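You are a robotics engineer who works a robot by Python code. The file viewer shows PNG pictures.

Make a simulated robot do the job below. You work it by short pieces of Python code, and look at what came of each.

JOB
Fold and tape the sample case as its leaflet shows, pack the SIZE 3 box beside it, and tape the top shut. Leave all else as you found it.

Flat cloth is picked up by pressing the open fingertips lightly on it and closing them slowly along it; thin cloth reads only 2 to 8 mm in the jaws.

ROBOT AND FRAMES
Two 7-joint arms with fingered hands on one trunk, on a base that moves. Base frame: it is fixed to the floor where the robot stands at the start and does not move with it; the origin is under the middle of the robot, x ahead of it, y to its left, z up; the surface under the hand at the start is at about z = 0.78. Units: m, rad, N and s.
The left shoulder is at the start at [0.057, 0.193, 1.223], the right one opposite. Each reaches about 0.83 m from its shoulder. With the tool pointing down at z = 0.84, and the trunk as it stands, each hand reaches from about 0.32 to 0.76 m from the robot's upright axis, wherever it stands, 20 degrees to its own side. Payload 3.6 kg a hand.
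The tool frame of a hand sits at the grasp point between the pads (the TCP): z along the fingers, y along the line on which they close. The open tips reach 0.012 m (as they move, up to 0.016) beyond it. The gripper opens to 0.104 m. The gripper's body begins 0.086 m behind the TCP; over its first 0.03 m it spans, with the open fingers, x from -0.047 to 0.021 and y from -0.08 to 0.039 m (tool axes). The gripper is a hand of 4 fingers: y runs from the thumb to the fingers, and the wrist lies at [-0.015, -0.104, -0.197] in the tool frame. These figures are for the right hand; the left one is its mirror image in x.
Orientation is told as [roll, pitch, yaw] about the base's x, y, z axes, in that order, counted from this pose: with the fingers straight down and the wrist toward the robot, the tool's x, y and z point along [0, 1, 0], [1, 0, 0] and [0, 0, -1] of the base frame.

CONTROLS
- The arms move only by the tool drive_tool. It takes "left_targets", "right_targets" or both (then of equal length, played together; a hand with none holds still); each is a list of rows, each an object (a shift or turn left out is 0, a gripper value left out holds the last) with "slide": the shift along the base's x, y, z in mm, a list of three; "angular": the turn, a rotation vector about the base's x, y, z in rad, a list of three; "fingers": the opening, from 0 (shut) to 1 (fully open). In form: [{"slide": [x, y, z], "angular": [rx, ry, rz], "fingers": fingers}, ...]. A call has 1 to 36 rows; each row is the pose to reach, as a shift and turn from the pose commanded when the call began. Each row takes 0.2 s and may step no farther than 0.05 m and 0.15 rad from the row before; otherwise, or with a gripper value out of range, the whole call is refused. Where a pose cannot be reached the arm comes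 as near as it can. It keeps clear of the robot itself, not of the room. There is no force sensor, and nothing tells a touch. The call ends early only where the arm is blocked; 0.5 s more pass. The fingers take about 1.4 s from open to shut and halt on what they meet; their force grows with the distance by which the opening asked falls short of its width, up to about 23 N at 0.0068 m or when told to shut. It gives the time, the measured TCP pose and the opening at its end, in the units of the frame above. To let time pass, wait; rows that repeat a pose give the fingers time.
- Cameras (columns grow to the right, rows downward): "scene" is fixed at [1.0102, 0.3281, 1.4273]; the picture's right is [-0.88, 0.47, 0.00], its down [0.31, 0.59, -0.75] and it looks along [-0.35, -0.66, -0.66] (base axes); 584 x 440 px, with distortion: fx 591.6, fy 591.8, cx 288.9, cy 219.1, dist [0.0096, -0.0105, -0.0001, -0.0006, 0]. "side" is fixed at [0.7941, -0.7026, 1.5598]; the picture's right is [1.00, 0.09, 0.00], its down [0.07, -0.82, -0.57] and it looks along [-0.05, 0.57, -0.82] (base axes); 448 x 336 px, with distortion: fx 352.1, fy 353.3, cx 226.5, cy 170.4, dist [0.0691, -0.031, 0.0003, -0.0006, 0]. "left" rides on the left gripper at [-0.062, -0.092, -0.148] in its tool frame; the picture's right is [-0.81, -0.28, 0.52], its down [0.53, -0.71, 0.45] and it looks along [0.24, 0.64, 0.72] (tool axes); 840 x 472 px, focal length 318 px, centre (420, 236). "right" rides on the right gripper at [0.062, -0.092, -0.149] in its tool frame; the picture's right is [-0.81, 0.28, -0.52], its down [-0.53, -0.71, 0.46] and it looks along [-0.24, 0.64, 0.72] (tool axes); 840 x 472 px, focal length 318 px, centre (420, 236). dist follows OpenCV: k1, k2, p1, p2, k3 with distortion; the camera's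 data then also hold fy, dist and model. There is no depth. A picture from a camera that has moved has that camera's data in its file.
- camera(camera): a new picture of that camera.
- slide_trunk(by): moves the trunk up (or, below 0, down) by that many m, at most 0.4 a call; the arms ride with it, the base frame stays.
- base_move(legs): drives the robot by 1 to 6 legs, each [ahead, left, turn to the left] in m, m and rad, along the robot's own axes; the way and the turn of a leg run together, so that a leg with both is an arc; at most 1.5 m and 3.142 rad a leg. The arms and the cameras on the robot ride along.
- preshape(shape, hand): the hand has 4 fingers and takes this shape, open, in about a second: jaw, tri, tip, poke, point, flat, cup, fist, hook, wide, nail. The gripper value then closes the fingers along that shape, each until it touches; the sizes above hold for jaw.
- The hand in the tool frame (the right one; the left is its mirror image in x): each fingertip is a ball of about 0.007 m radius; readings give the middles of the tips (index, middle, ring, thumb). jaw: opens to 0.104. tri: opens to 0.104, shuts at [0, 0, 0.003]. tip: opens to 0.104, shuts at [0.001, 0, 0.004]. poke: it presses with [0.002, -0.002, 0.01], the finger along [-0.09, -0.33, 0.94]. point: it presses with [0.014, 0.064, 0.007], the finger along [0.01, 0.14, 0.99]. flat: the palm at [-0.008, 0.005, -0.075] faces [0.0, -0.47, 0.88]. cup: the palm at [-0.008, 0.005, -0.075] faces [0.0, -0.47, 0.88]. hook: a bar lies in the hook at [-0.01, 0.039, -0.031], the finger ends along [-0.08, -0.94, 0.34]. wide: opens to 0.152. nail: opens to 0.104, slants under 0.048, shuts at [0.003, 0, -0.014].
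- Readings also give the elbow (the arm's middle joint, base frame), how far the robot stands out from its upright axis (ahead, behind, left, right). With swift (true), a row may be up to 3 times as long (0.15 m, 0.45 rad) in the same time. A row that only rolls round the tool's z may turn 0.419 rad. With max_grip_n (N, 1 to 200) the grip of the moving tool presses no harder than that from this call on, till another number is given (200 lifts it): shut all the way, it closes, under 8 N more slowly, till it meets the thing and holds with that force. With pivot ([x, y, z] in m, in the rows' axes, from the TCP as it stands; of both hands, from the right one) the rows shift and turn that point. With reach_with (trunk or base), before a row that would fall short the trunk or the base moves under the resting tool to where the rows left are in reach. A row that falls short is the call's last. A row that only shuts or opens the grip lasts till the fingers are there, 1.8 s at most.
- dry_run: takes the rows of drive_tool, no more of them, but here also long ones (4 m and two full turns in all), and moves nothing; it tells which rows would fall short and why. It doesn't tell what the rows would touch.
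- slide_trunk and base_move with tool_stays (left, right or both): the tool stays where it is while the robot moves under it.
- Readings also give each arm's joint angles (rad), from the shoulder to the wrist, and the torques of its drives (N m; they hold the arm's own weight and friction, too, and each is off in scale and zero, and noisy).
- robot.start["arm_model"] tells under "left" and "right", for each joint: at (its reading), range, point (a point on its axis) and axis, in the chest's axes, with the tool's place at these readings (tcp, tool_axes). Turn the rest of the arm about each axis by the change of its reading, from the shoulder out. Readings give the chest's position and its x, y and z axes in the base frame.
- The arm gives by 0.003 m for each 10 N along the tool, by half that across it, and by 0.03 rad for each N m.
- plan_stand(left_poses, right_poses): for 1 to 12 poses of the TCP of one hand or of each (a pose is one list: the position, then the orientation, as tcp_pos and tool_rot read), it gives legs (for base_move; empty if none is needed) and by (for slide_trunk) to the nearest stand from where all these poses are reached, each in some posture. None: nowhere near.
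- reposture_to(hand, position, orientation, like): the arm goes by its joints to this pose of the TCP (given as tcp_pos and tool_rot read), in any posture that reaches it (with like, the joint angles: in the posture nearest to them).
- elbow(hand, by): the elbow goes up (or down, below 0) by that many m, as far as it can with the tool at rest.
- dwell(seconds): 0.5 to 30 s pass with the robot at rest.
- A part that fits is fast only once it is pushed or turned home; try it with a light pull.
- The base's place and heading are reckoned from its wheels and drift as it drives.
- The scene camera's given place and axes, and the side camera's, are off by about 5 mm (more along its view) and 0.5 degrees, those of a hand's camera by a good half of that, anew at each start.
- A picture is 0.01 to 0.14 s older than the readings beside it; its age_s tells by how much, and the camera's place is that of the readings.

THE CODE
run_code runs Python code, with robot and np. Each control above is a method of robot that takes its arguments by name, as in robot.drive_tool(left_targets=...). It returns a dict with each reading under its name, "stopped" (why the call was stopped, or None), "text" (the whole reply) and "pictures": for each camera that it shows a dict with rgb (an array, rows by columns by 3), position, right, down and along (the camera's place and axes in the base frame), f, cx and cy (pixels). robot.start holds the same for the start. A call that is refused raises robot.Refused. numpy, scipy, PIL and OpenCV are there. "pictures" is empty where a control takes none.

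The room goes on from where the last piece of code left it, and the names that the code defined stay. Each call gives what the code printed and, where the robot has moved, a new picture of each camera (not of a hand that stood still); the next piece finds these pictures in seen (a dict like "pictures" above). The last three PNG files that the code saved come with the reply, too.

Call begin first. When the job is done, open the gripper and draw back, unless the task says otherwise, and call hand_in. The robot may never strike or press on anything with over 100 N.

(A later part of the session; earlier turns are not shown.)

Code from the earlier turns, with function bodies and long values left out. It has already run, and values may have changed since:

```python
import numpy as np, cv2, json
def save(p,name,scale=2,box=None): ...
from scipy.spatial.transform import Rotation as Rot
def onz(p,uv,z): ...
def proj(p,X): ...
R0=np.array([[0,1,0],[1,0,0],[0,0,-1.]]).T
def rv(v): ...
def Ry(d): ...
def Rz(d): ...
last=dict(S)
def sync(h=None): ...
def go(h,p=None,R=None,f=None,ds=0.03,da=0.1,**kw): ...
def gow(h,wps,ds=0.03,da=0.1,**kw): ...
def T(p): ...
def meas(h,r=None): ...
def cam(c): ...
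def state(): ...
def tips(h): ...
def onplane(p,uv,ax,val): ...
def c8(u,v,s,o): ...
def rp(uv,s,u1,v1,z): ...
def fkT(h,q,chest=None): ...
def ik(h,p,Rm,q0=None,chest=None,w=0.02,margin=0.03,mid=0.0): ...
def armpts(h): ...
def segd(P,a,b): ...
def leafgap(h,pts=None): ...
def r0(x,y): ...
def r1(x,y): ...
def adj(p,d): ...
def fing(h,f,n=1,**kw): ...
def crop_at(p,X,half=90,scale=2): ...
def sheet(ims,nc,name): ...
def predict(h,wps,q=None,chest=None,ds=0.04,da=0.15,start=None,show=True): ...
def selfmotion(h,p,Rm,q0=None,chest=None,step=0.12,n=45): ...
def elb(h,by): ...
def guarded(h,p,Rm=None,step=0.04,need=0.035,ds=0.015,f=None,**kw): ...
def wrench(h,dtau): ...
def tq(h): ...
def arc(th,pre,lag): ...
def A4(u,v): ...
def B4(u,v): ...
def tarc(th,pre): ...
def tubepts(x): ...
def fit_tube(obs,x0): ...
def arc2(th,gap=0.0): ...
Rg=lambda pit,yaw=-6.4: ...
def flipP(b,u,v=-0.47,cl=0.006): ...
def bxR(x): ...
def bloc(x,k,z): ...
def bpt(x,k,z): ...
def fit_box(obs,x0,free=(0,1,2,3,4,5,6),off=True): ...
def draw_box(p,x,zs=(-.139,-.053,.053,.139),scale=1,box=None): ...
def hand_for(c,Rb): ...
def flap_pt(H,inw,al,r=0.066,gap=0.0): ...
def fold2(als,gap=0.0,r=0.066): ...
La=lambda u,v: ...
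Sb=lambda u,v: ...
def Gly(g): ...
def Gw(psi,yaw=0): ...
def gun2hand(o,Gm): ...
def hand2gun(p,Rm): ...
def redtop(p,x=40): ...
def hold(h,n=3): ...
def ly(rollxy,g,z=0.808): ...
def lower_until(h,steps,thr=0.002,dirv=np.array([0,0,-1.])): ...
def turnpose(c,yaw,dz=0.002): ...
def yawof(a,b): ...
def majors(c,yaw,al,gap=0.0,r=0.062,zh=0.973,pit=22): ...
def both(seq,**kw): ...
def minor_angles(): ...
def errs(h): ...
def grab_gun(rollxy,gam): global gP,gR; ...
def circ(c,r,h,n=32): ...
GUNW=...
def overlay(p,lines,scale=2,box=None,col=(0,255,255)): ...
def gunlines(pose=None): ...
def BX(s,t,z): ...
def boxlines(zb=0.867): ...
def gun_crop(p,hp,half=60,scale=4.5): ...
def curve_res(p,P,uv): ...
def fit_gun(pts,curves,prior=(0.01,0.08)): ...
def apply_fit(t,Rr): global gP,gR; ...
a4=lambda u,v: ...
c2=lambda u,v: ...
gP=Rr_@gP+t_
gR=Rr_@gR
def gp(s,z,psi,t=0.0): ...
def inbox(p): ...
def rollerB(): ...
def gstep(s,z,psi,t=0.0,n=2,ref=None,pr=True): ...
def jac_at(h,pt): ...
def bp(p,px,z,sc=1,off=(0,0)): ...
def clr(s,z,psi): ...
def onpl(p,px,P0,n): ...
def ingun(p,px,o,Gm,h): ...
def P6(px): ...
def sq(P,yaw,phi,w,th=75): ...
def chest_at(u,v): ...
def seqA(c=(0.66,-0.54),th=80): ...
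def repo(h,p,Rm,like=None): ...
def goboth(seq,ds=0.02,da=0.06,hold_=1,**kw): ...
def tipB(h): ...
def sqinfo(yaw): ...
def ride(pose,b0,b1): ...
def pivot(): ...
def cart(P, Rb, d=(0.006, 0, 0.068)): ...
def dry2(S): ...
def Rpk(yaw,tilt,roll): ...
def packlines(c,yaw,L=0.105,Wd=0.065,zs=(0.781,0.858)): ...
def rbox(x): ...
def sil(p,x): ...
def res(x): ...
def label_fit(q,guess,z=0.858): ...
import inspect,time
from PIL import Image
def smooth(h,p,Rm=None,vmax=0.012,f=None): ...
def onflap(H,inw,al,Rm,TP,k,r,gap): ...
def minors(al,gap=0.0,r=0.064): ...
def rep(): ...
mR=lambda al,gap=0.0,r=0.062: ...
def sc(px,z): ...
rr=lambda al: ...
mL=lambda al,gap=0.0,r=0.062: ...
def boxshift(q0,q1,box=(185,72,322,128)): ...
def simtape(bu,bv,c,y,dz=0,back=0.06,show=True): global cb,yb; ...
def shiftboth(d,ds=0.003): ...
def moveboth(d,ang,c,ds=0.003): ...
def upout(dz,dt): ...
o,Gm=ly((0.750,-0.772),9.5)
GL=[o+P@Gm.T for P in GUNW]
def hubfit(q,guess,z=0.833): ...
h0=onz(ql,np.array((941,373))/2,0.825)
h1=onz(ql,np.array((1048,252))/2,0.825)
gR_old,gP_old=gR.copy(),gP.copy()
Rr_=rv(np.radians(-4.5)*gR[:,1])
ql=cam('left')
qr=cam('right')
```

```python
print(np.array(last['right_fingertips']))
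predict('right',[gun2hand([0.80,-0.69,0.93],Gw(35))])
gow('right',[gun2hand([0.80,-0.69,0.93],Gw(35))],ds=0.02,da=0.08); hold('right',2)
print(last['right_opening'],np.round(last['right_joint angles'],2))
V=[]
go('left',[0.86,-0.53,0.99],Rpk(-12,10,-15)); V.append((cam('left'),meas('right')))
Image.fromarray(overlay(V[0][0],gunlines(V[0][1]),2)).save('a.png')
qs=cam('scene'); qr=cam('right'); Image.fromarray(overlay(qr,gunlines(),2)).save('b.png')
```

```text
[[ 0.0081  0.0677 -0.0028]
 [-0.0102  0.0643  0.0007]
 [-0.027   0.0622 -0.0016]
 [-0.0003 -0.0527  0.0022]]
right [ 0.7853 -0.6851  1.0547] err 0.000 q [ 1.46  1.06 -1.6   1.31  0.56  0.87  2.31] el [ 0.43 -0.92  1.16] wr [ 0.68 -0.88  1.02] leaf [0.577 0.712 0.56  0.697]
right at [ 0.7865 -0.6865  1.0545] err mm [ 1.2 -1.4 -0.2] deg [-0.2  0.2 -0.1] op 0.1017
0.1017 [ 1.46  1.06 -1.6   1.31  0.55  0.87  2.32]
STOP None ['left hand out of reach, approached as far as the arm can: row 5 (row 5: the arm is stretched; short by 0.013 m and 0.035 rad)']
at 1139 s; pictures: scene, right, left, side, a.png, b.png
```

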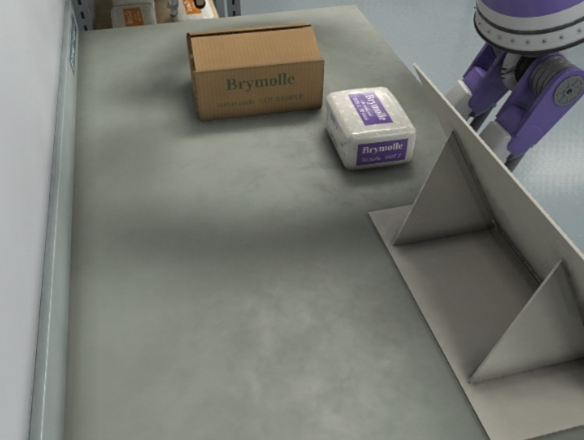

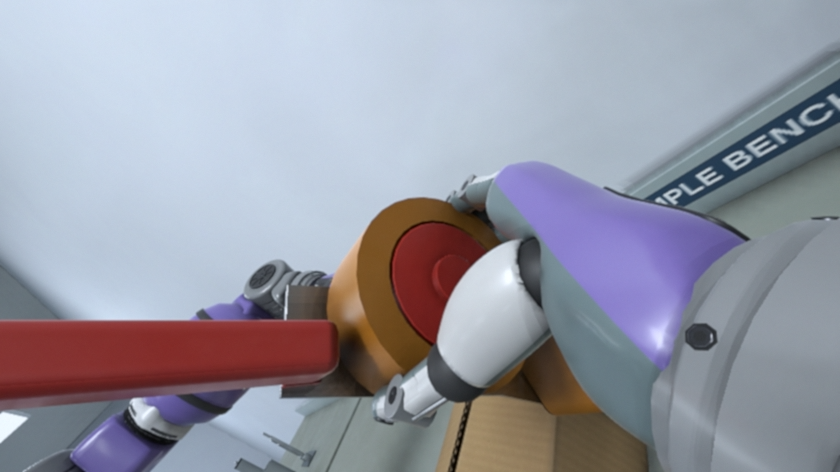

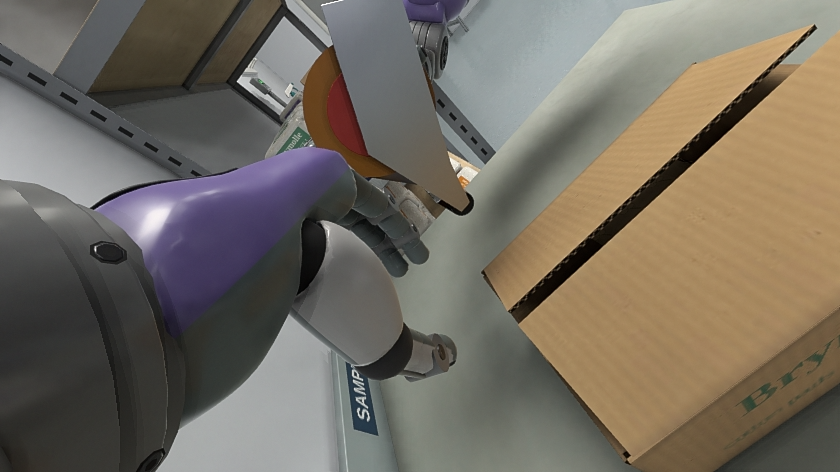

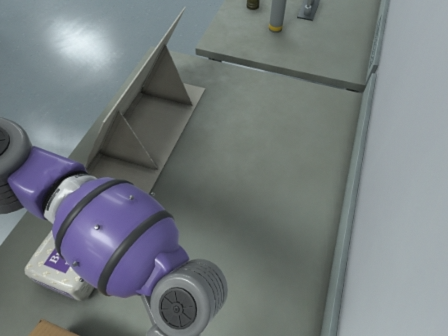

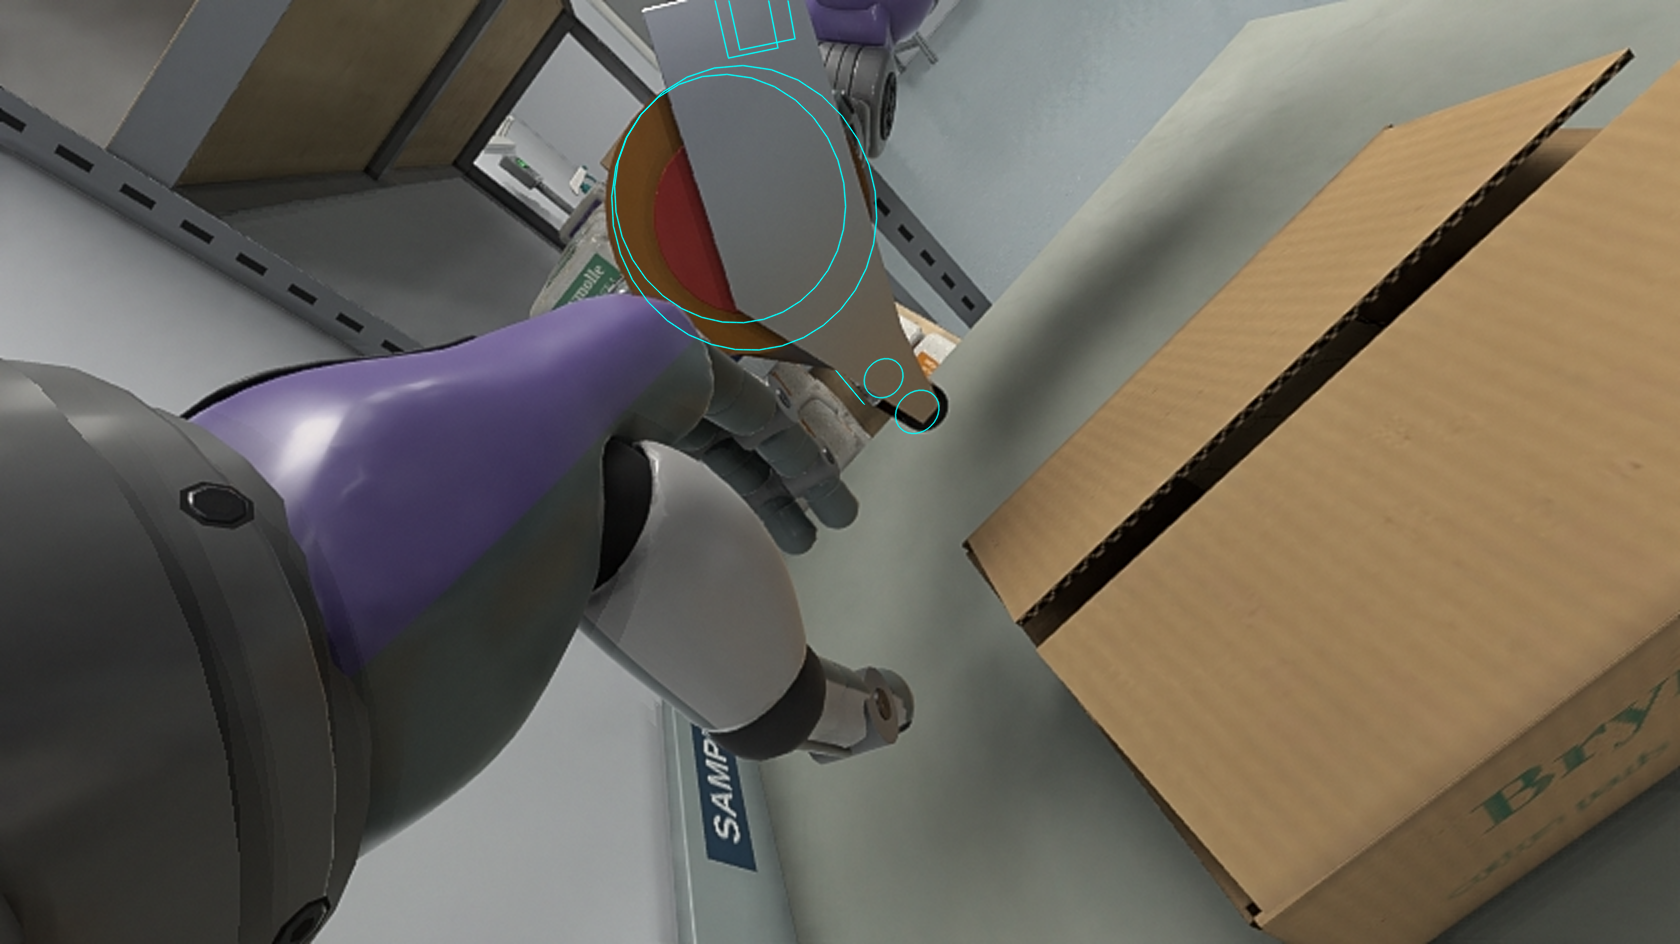

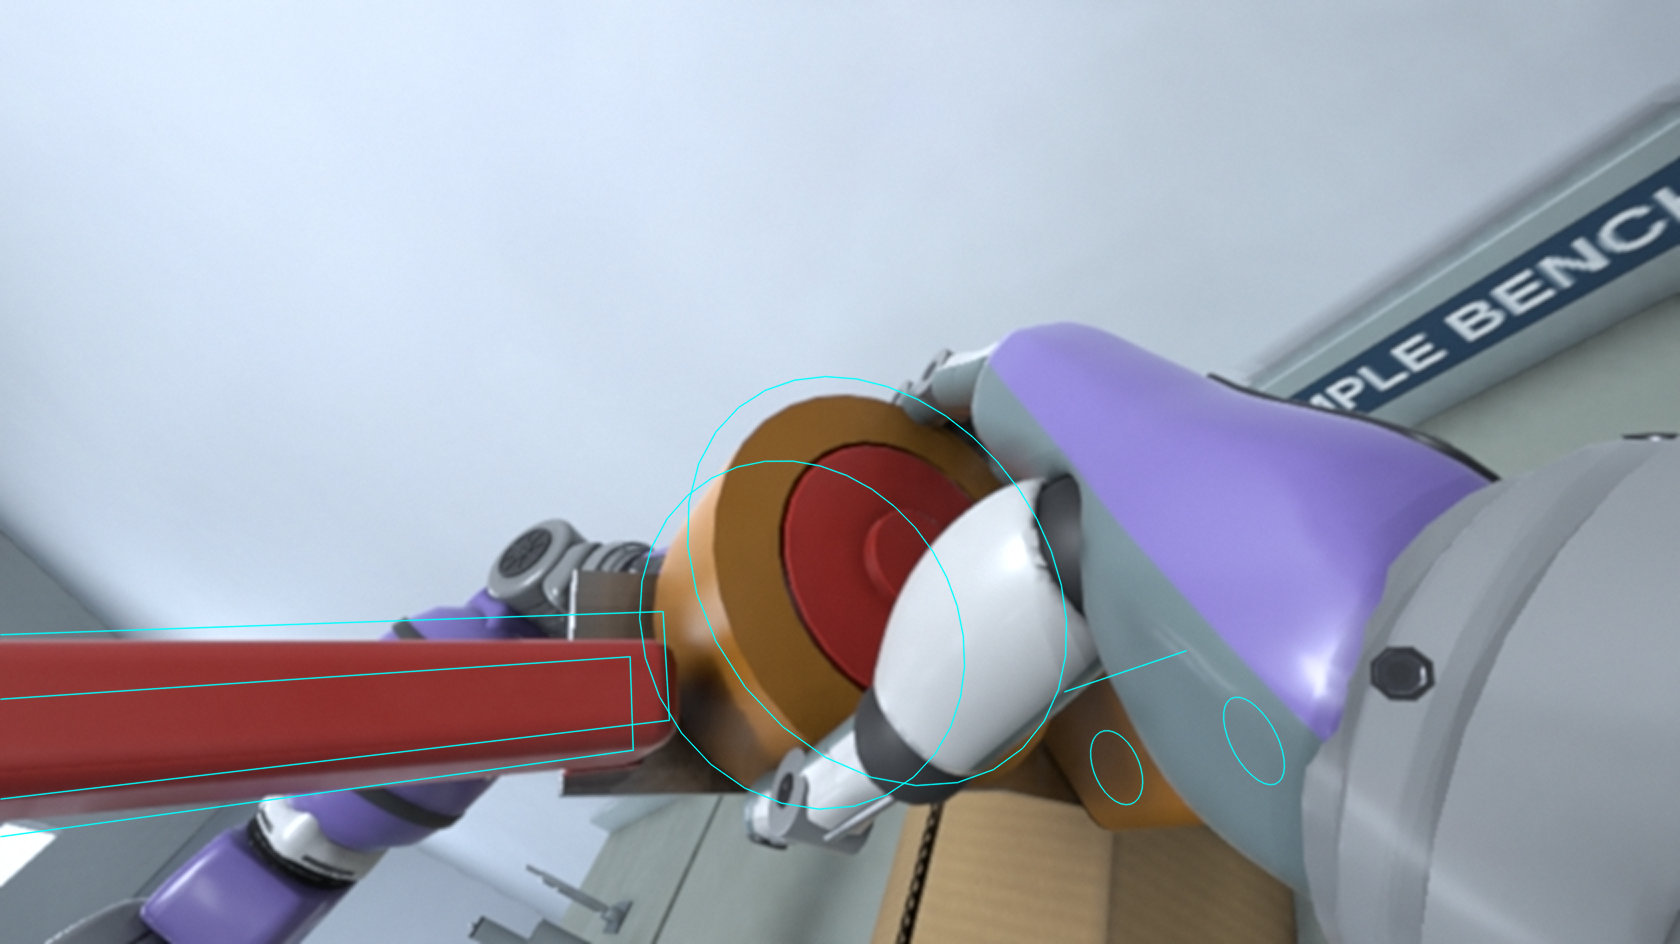

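```python
go('left',[0.78,-0.52,1.0],Rpk(0,15,-20)); V.append((cam('left'),meas('right')))
predict('left',[([0.72,-0.56,1.0],Rz(-15)@Ry(-22)@R0)])
go('left',[0.72,-0.56,1.0],Rz(-15)@Ry(-22)@R0); V.append((cam('left'),meas('right')))
crops=[gun_crop(p,hp,60,5) for p,hp in V]; print([c[1] for c in crops])
sheet([c[0] for c in crops],3,'a.png')
Image.fromarray(overlay(V[1][0],gunlines(V[1][1]),2)).save('b.png');Image.fromarray(overlay(V[2][0],gunlines(V[2][1]),2)).save('c.png')
```

```text
left at [ 0.7807 -0.5209  0.9996] err mm [ 0.7 -0.9 -0.4] deg [ 0.4  0.4 -0. ] op 0.0468
left [ 0.72 -0.56  1.  ] err 0.097 q [ 2.24  0.24 -2.54  2.06  2.83  1.05 -0.51] el [ 0.57 -0.22  1.31] wr [ 0.56 -0.5   1.14] leaf [0.096 0.099 0.254 0.274]
left at [ 0.7206 -0.5607  0.9983] err mm [ 0.6 -0.7 -1.7] deg [-0.3  0.6 -0.4] op 0.0468
[(np.int64(378), np.int64(122), np.int64(498), np.int64(242)), (np.int64(371), np.int64(159), np.int64(491), np.int64(279)), (np.int64(483), np.int64(125), np.int64(603), np.int64(245))]
at 1144 s; pictures: scene, left, side, a.png, b.png, c.png
```

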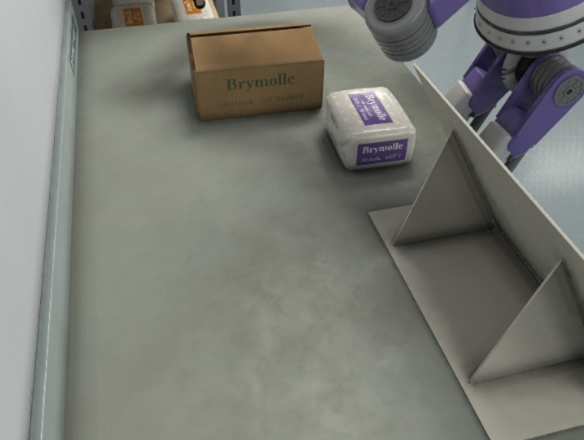

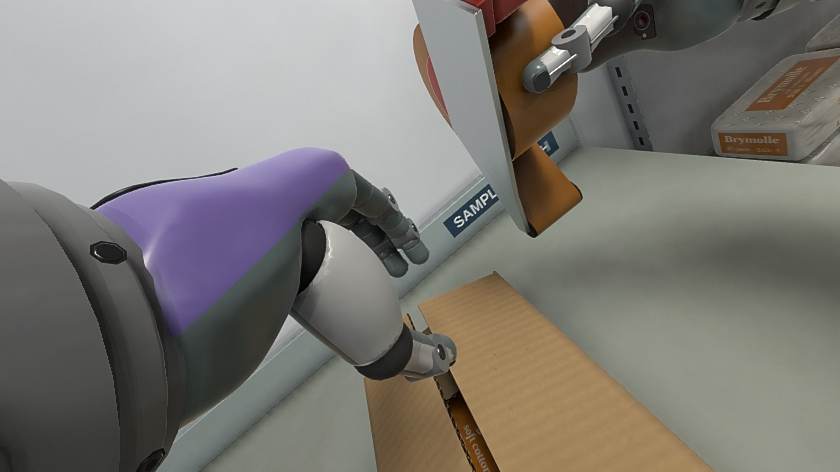

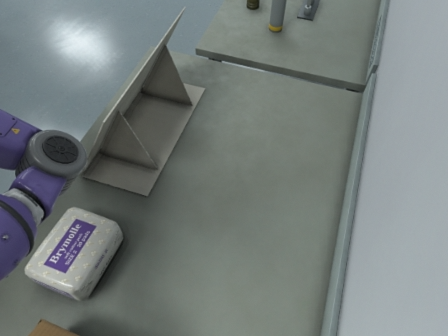

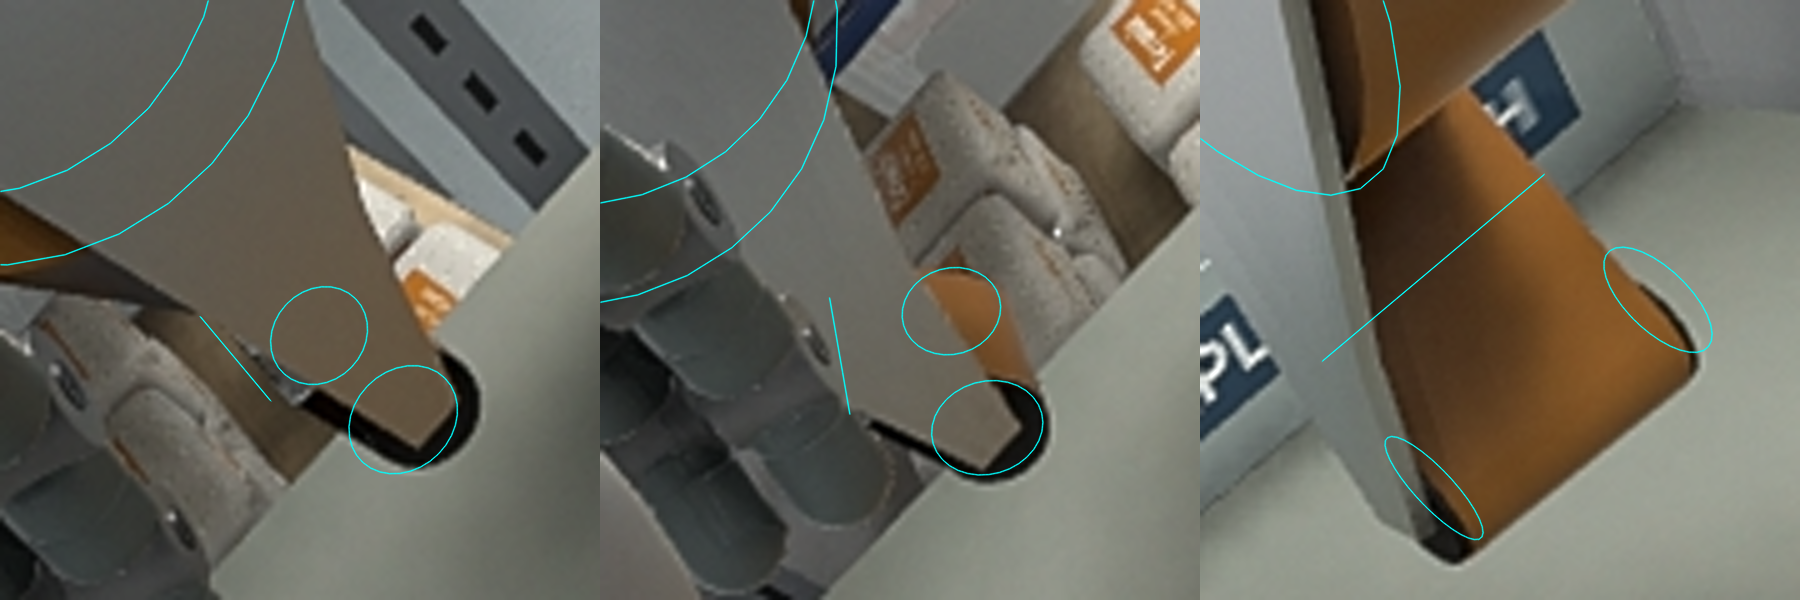

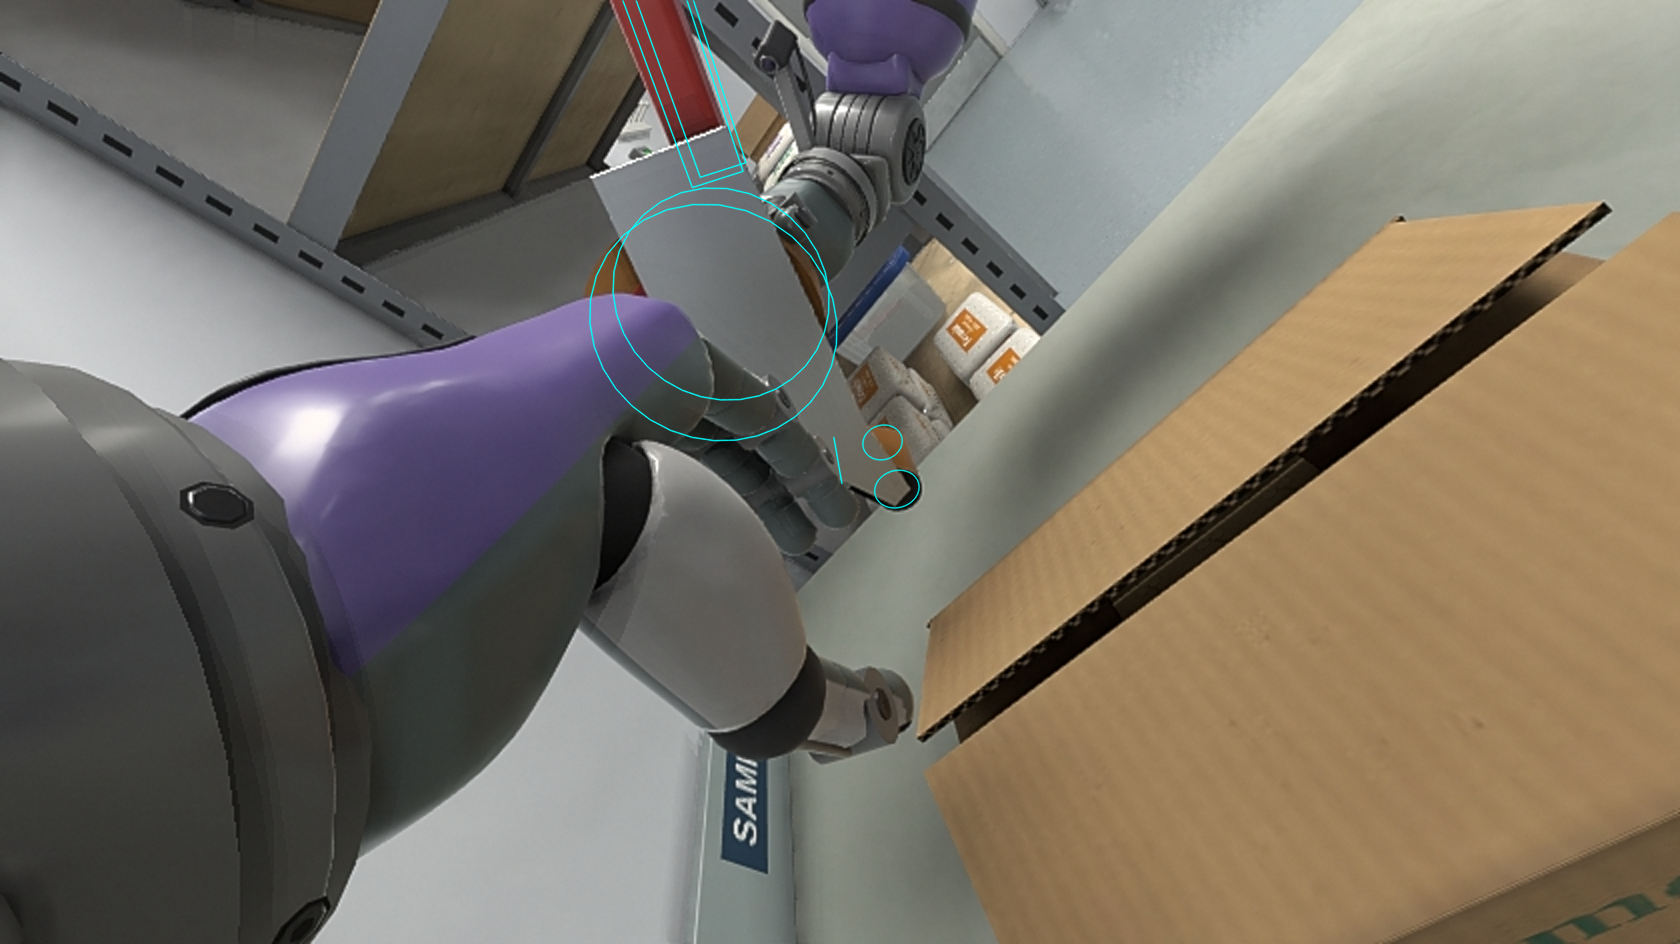

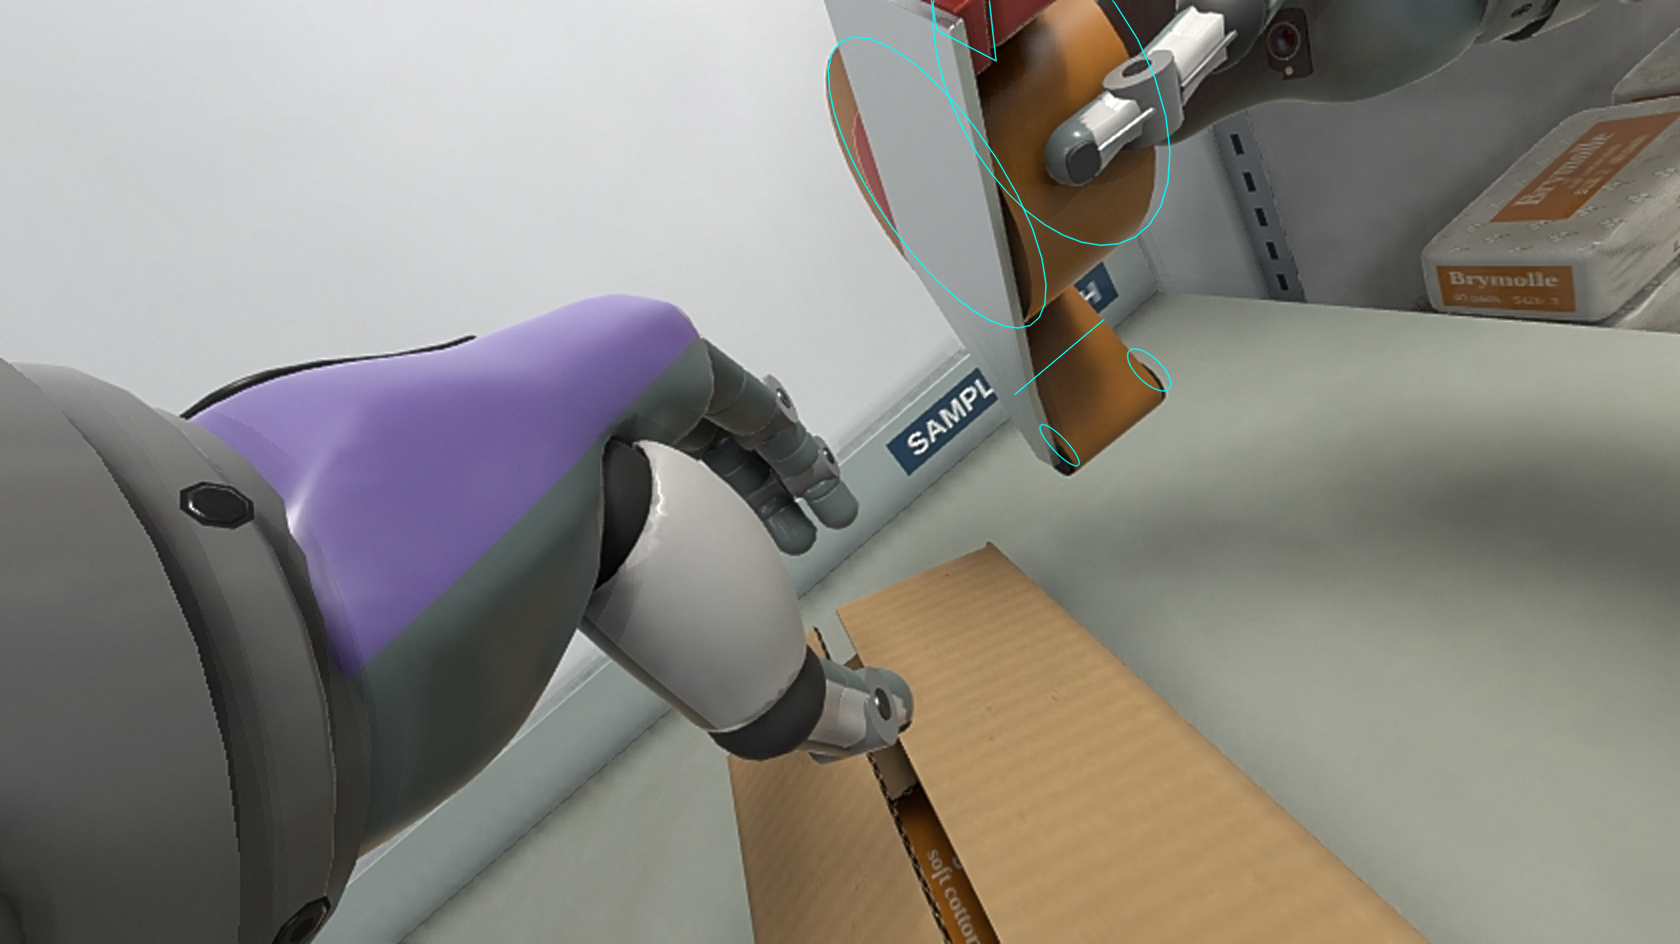

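```python
print(leafgap('left'),T(last['left_elbow']),np.round(last['left_joint angles'],2))
elb('left',0.10); print(leafgap('left'),T(last['left_elbow']),np.round(last['left_joint angles'],2))
def camg(p,hp):
    o,Gm=hand2gun(*hp); q=dict(p); q['position']=(p['position']-o)@Gm
    for k in('right','down','along'): q[k]=p[k]@Gm
    return q
Cg=[camg(*v) for v in V]
cr=lambda k,pts:[(np.array([x-600*k,y])+.5)/5-.5+np.array(crops[k][1][:2]) for x,y in pts]
h2=lambda pts:[(np.array(p)+.5)/2-.5 for p in pts]
curves=[(Cg[0],GUNW[1],cr(0,[(455,355),(478,390),(470,440),(440,463),(415,468)]),1),
(Cg[1],GUNW[1],cr(1,[(1030,385),(1049,420),(1035,462),(990,483)]),1),
(Cg[2],GUNW[1],cr(2,[(1425,548),(1455,564)]),1),(Cg[2],GUNW[0],cr(2,[(1645,287),(1680,320),(1699,360)]),1),
(Cg[0],GUNW[3],h2([(606,220),(612,160),(640,108),(620,275),(740,354)]),0.7),(Cg[1],GUNW[3],h2([(586,290),(600,255),(828,310)]),0.7),
(Cg[2],GUNW[3],h2([(826,80),(832,55),(845,165),(905,258)]),0.7),(Cg[2],GUNW[2],h2([(1155,170),(1150,210)]),0.7),
(Cg[1],GUNW[6][2:4],h2([(611,3),(668,143)]),0.5)]
t_,Rr_=fit_gun([],curves)
qs=cam('scene'); save(qs,'a.png',3,(300,0,584,260))
```

```text
[0.051 0.056 0.343 0.363] [ 0.5229 -0.2311  1.0496] [ 1.25  0.25 -1.21  2.01  0.05 -1.52  1.08]
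[0.076 0.081 0.344 0.364] [ 0.5687 -0.2115  1.1511] [ 1.64  0.31 -1.6   2.    0.25 -1.45  1.49]
shift mm [ 0.7  2.2 -1.1] rot deg [-0.   2.7 -2.4] roller [[-2.  -2.2 -6.2]] res [-1.5 -0.5 -0.6  0.   0.3  0.1  1.2  0.1 -1.1  0.  -0.  -0.1 -0.3 -0.7 -0.3  0.1 -0.1 -1.2 -0.7 -0.5 -0.5  0.4  0.4  1.8 -0.9 -0.1  1.5 -0.1 -1.6 -1.3]
at 1145 s; pictures: scene, side, a.png
```

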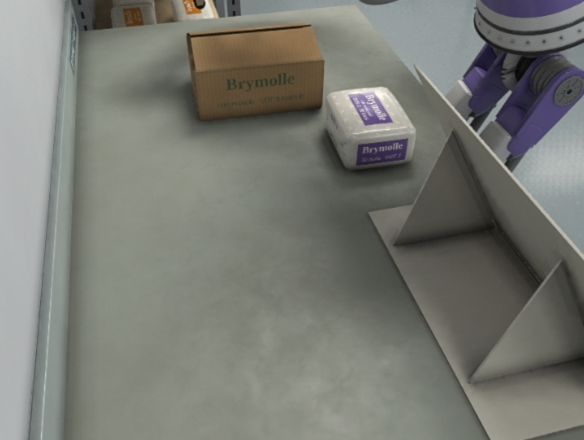

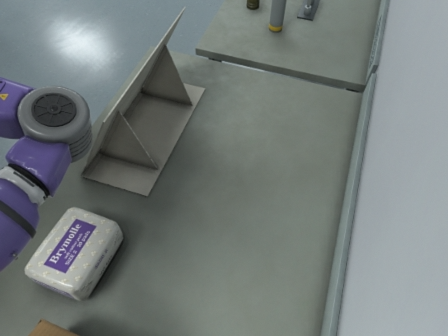

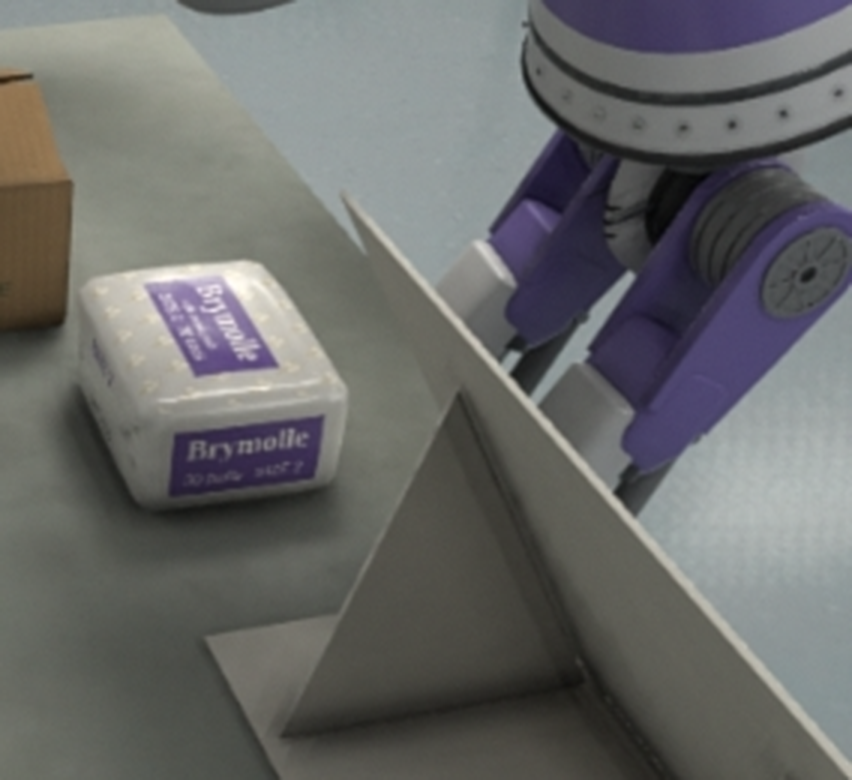

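```python
apply_fit(t_,Rr_); sync('right')
elb('left',0.10)
guarded('left',[0.76,-0.50,1.05],Rz(-50)@R0,need=0.04,ds=0.025)
guarded('left',[0.80,-0.50,1.04],Rpk(0,5,10),need=0.04,ds=0.025)
ql=cam('left'); Image.fromarray(overlay(ql,boxlines(0.781)+gunlines(),2)).save('a.png')
crops=[gun_crop(p,hp,60,5) for p,hp in V]; sheet([c[0] for c in crops],3,'b.png')
```

```text
left at [ 0.7599 -0.4997  1.0487] gap [0.215 0.225 0.334 0.354] q [ 2.29  0.42 -2.02  1.66  1.65 -0.64  0.38]
left at [ 0.7999 -0.5013  1.0399] gap [0.189 0.196 0.386 0.36 ] q [ 2.06  0.22 -1.75  1.09  2.03 -1.1  -0.83]
at 1153 s; pictures: scene, left, side, a.png, b.png
```

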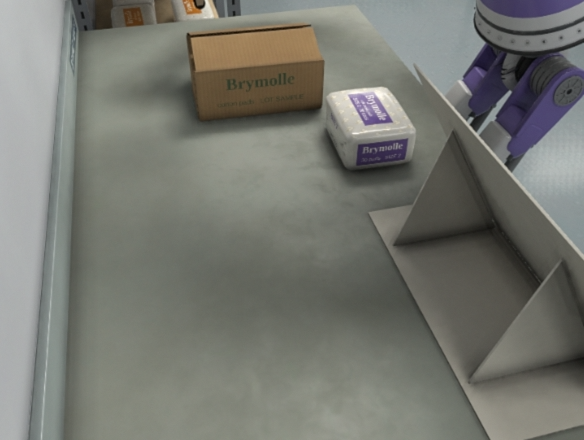

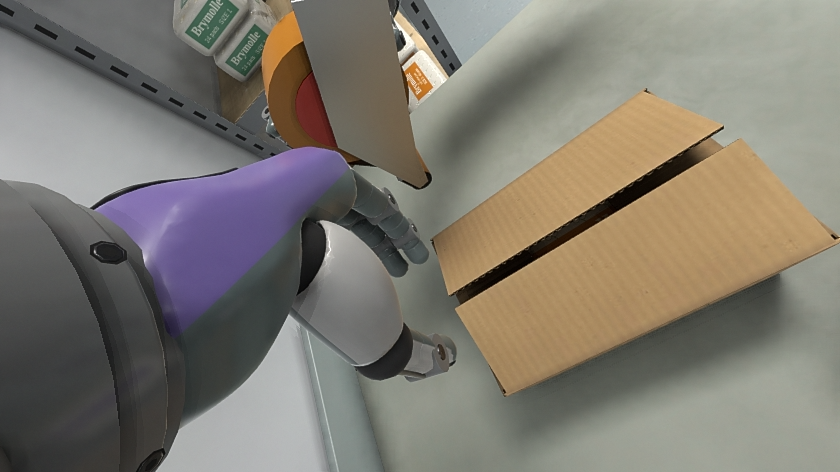

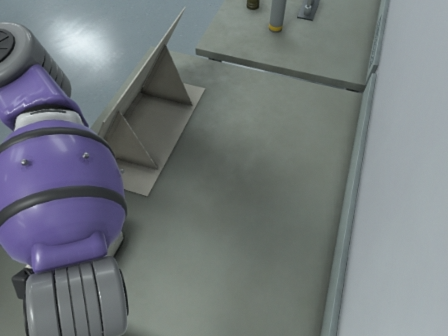

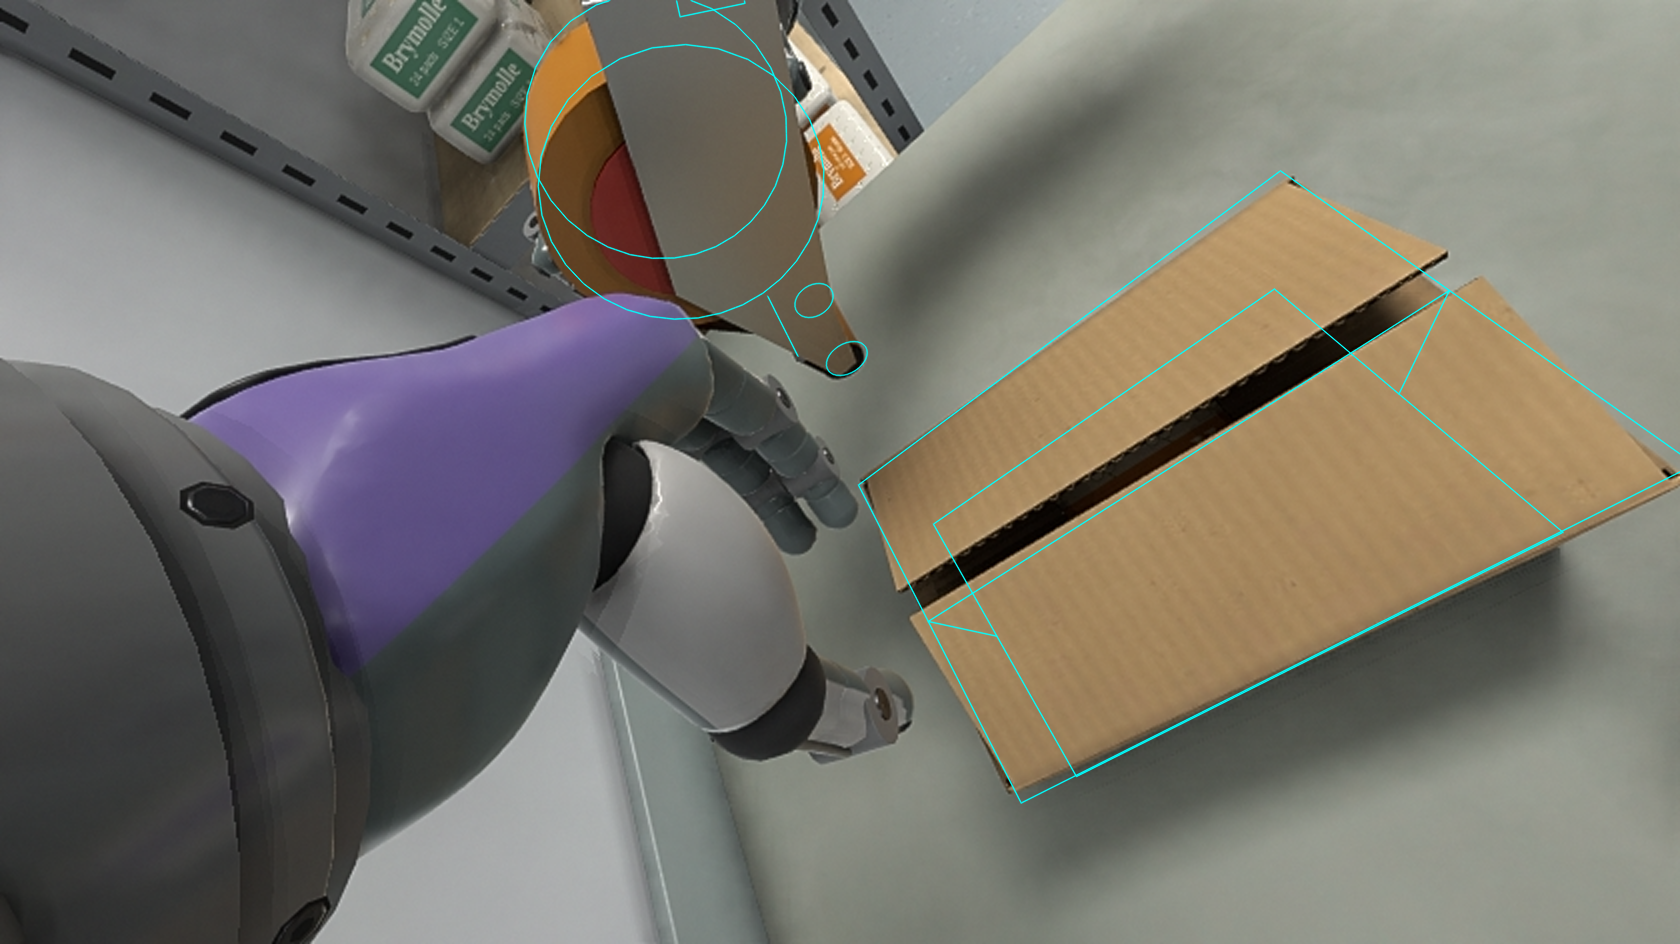

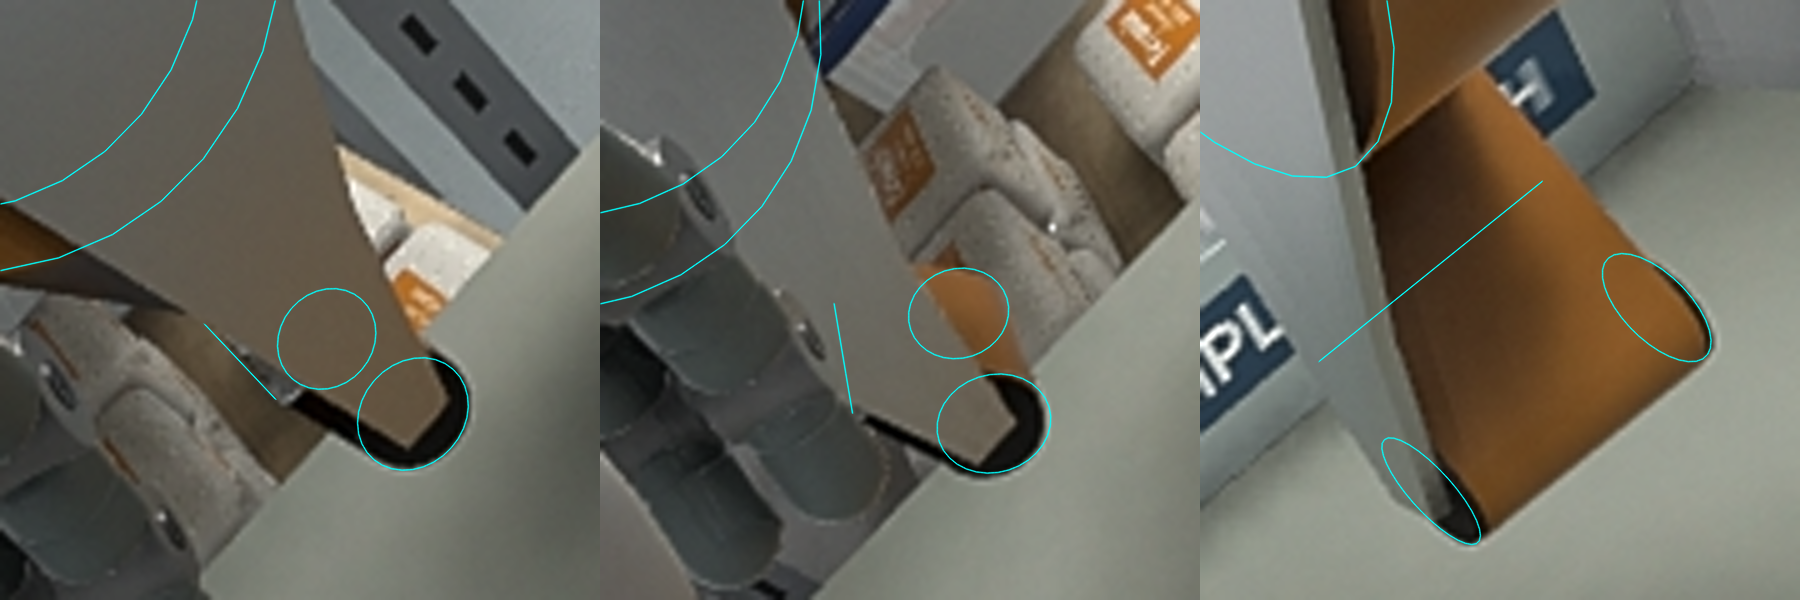

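```python
def fitbox(q,pts,z=0.887,L=0.1265,Wd=0.0875):
    P=np.array([onz(q,(np.array(px)+.5)/2-.5,z)[:2] for px,_ in pts]); M=np.array([[a*L,b*Wd] for _,(a,b) in pts])
    Pm,Mm=P-P.mean(0),M-M.mean(0); y=np.degrees(np.arctan2((Mm[:,0]*Pm[:,1]-Mm[:,1]*Pm[:,0]).sum(),(Mm*Pm).sum())); R2=Rz(y)[:2,:2]; c=P.mean(0)-R2@M.mean(0)
    print('c',c.round(4),'yaw',round(y,2),'corners',((P-c)@R2).round(4).tolist()); return np.r_[c,0],y
cb,yb=fitbox(ql,[((1292,178),(-1,-1)),((862,483),(1,-1)),((1008,794),(1,1)),((1682,478),(-1,1))])
RH=Rz(yb-90)@R0
fing('left',0.40)
guarded('left',BX(0.02,0,0.95),RH,ds=0.02); print((tips('left')-cb).round(4)); tl0=tq('left')
go('left',BX(0.02,0,0.905),RH,ds=0.008); print(wrench('left',tq('left')-tl0).round(1))
for z in(0.898,0.894):
    go('left',BX(0.02,0,z),RH,ds=0.004); print(wrench('left',tq('left')-tl0).round(1),((tips('left')-cb)@Rz(yb)).round(4).tolist())
ql=cam('left'); qs=cam('scene'); Image.fromarray(overlay(ql,boxlines(0.781)+gunlines(),2)).save('a.png'); save(qs,'c.png',4,(120,0,380,150))
```

```text
c [ 0.7083 -0.5284] yaw -0.14 corners [[-0.1281, -0.0883], [0.1273, -0.0874], [0.1284, 0.088], [-0.1276, 0.0877]]
left at [ 0.7273 -0.5298  0.9498] gap [0.124 0.129 0.325 0.312] q [ 1.9   0.35 -1.79  1.4   2.   -0.81 -0.74]
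[[ 0.0131 -0.0296  0.9457]
 [ 0.0292 -0.0293  0.9456]
 [ 0.0455 -0.0303  0.9499]
 [ 0.0197  0.0266  0.9474]]
left at [ 0.7282 -0.5304  0.9069] err mm [-0.1 -2.   1.9] deg [0.2 0.2 0. ] op 0.041
[ 1.4 -0.7 -7.1]
left at [ 0.7284 -0.5303  0.9023] err mm [ 0.1 -1.9  4.3] deg [0.2 0.1 0.2] op 0.0407
[-0.  -0.9 -8.2] [[0.0143, -0.0299, 0.8981], [0.0321, -0.0286, 0.8985], [0.0467, -0.0306, 0.9026], [0.02, 0.0271, 0.8996]]
left at [ 0.7271 -0.5319  0.9001] err mm [-1.2 -3.5  6.1] deg [0.1 0.1 0.2] op 0.0416
[ -0.3  -2.3 -14.8] [[0.0131, -0.0307, 0.8959], [0.0309, -0.0301, 0.8964], [0.0455, -0.0322, 0.9004], [0.0189, 0.0264, 0.8976]]
at 1159 s; pictures: scene, left, side, a.png, c.png
```

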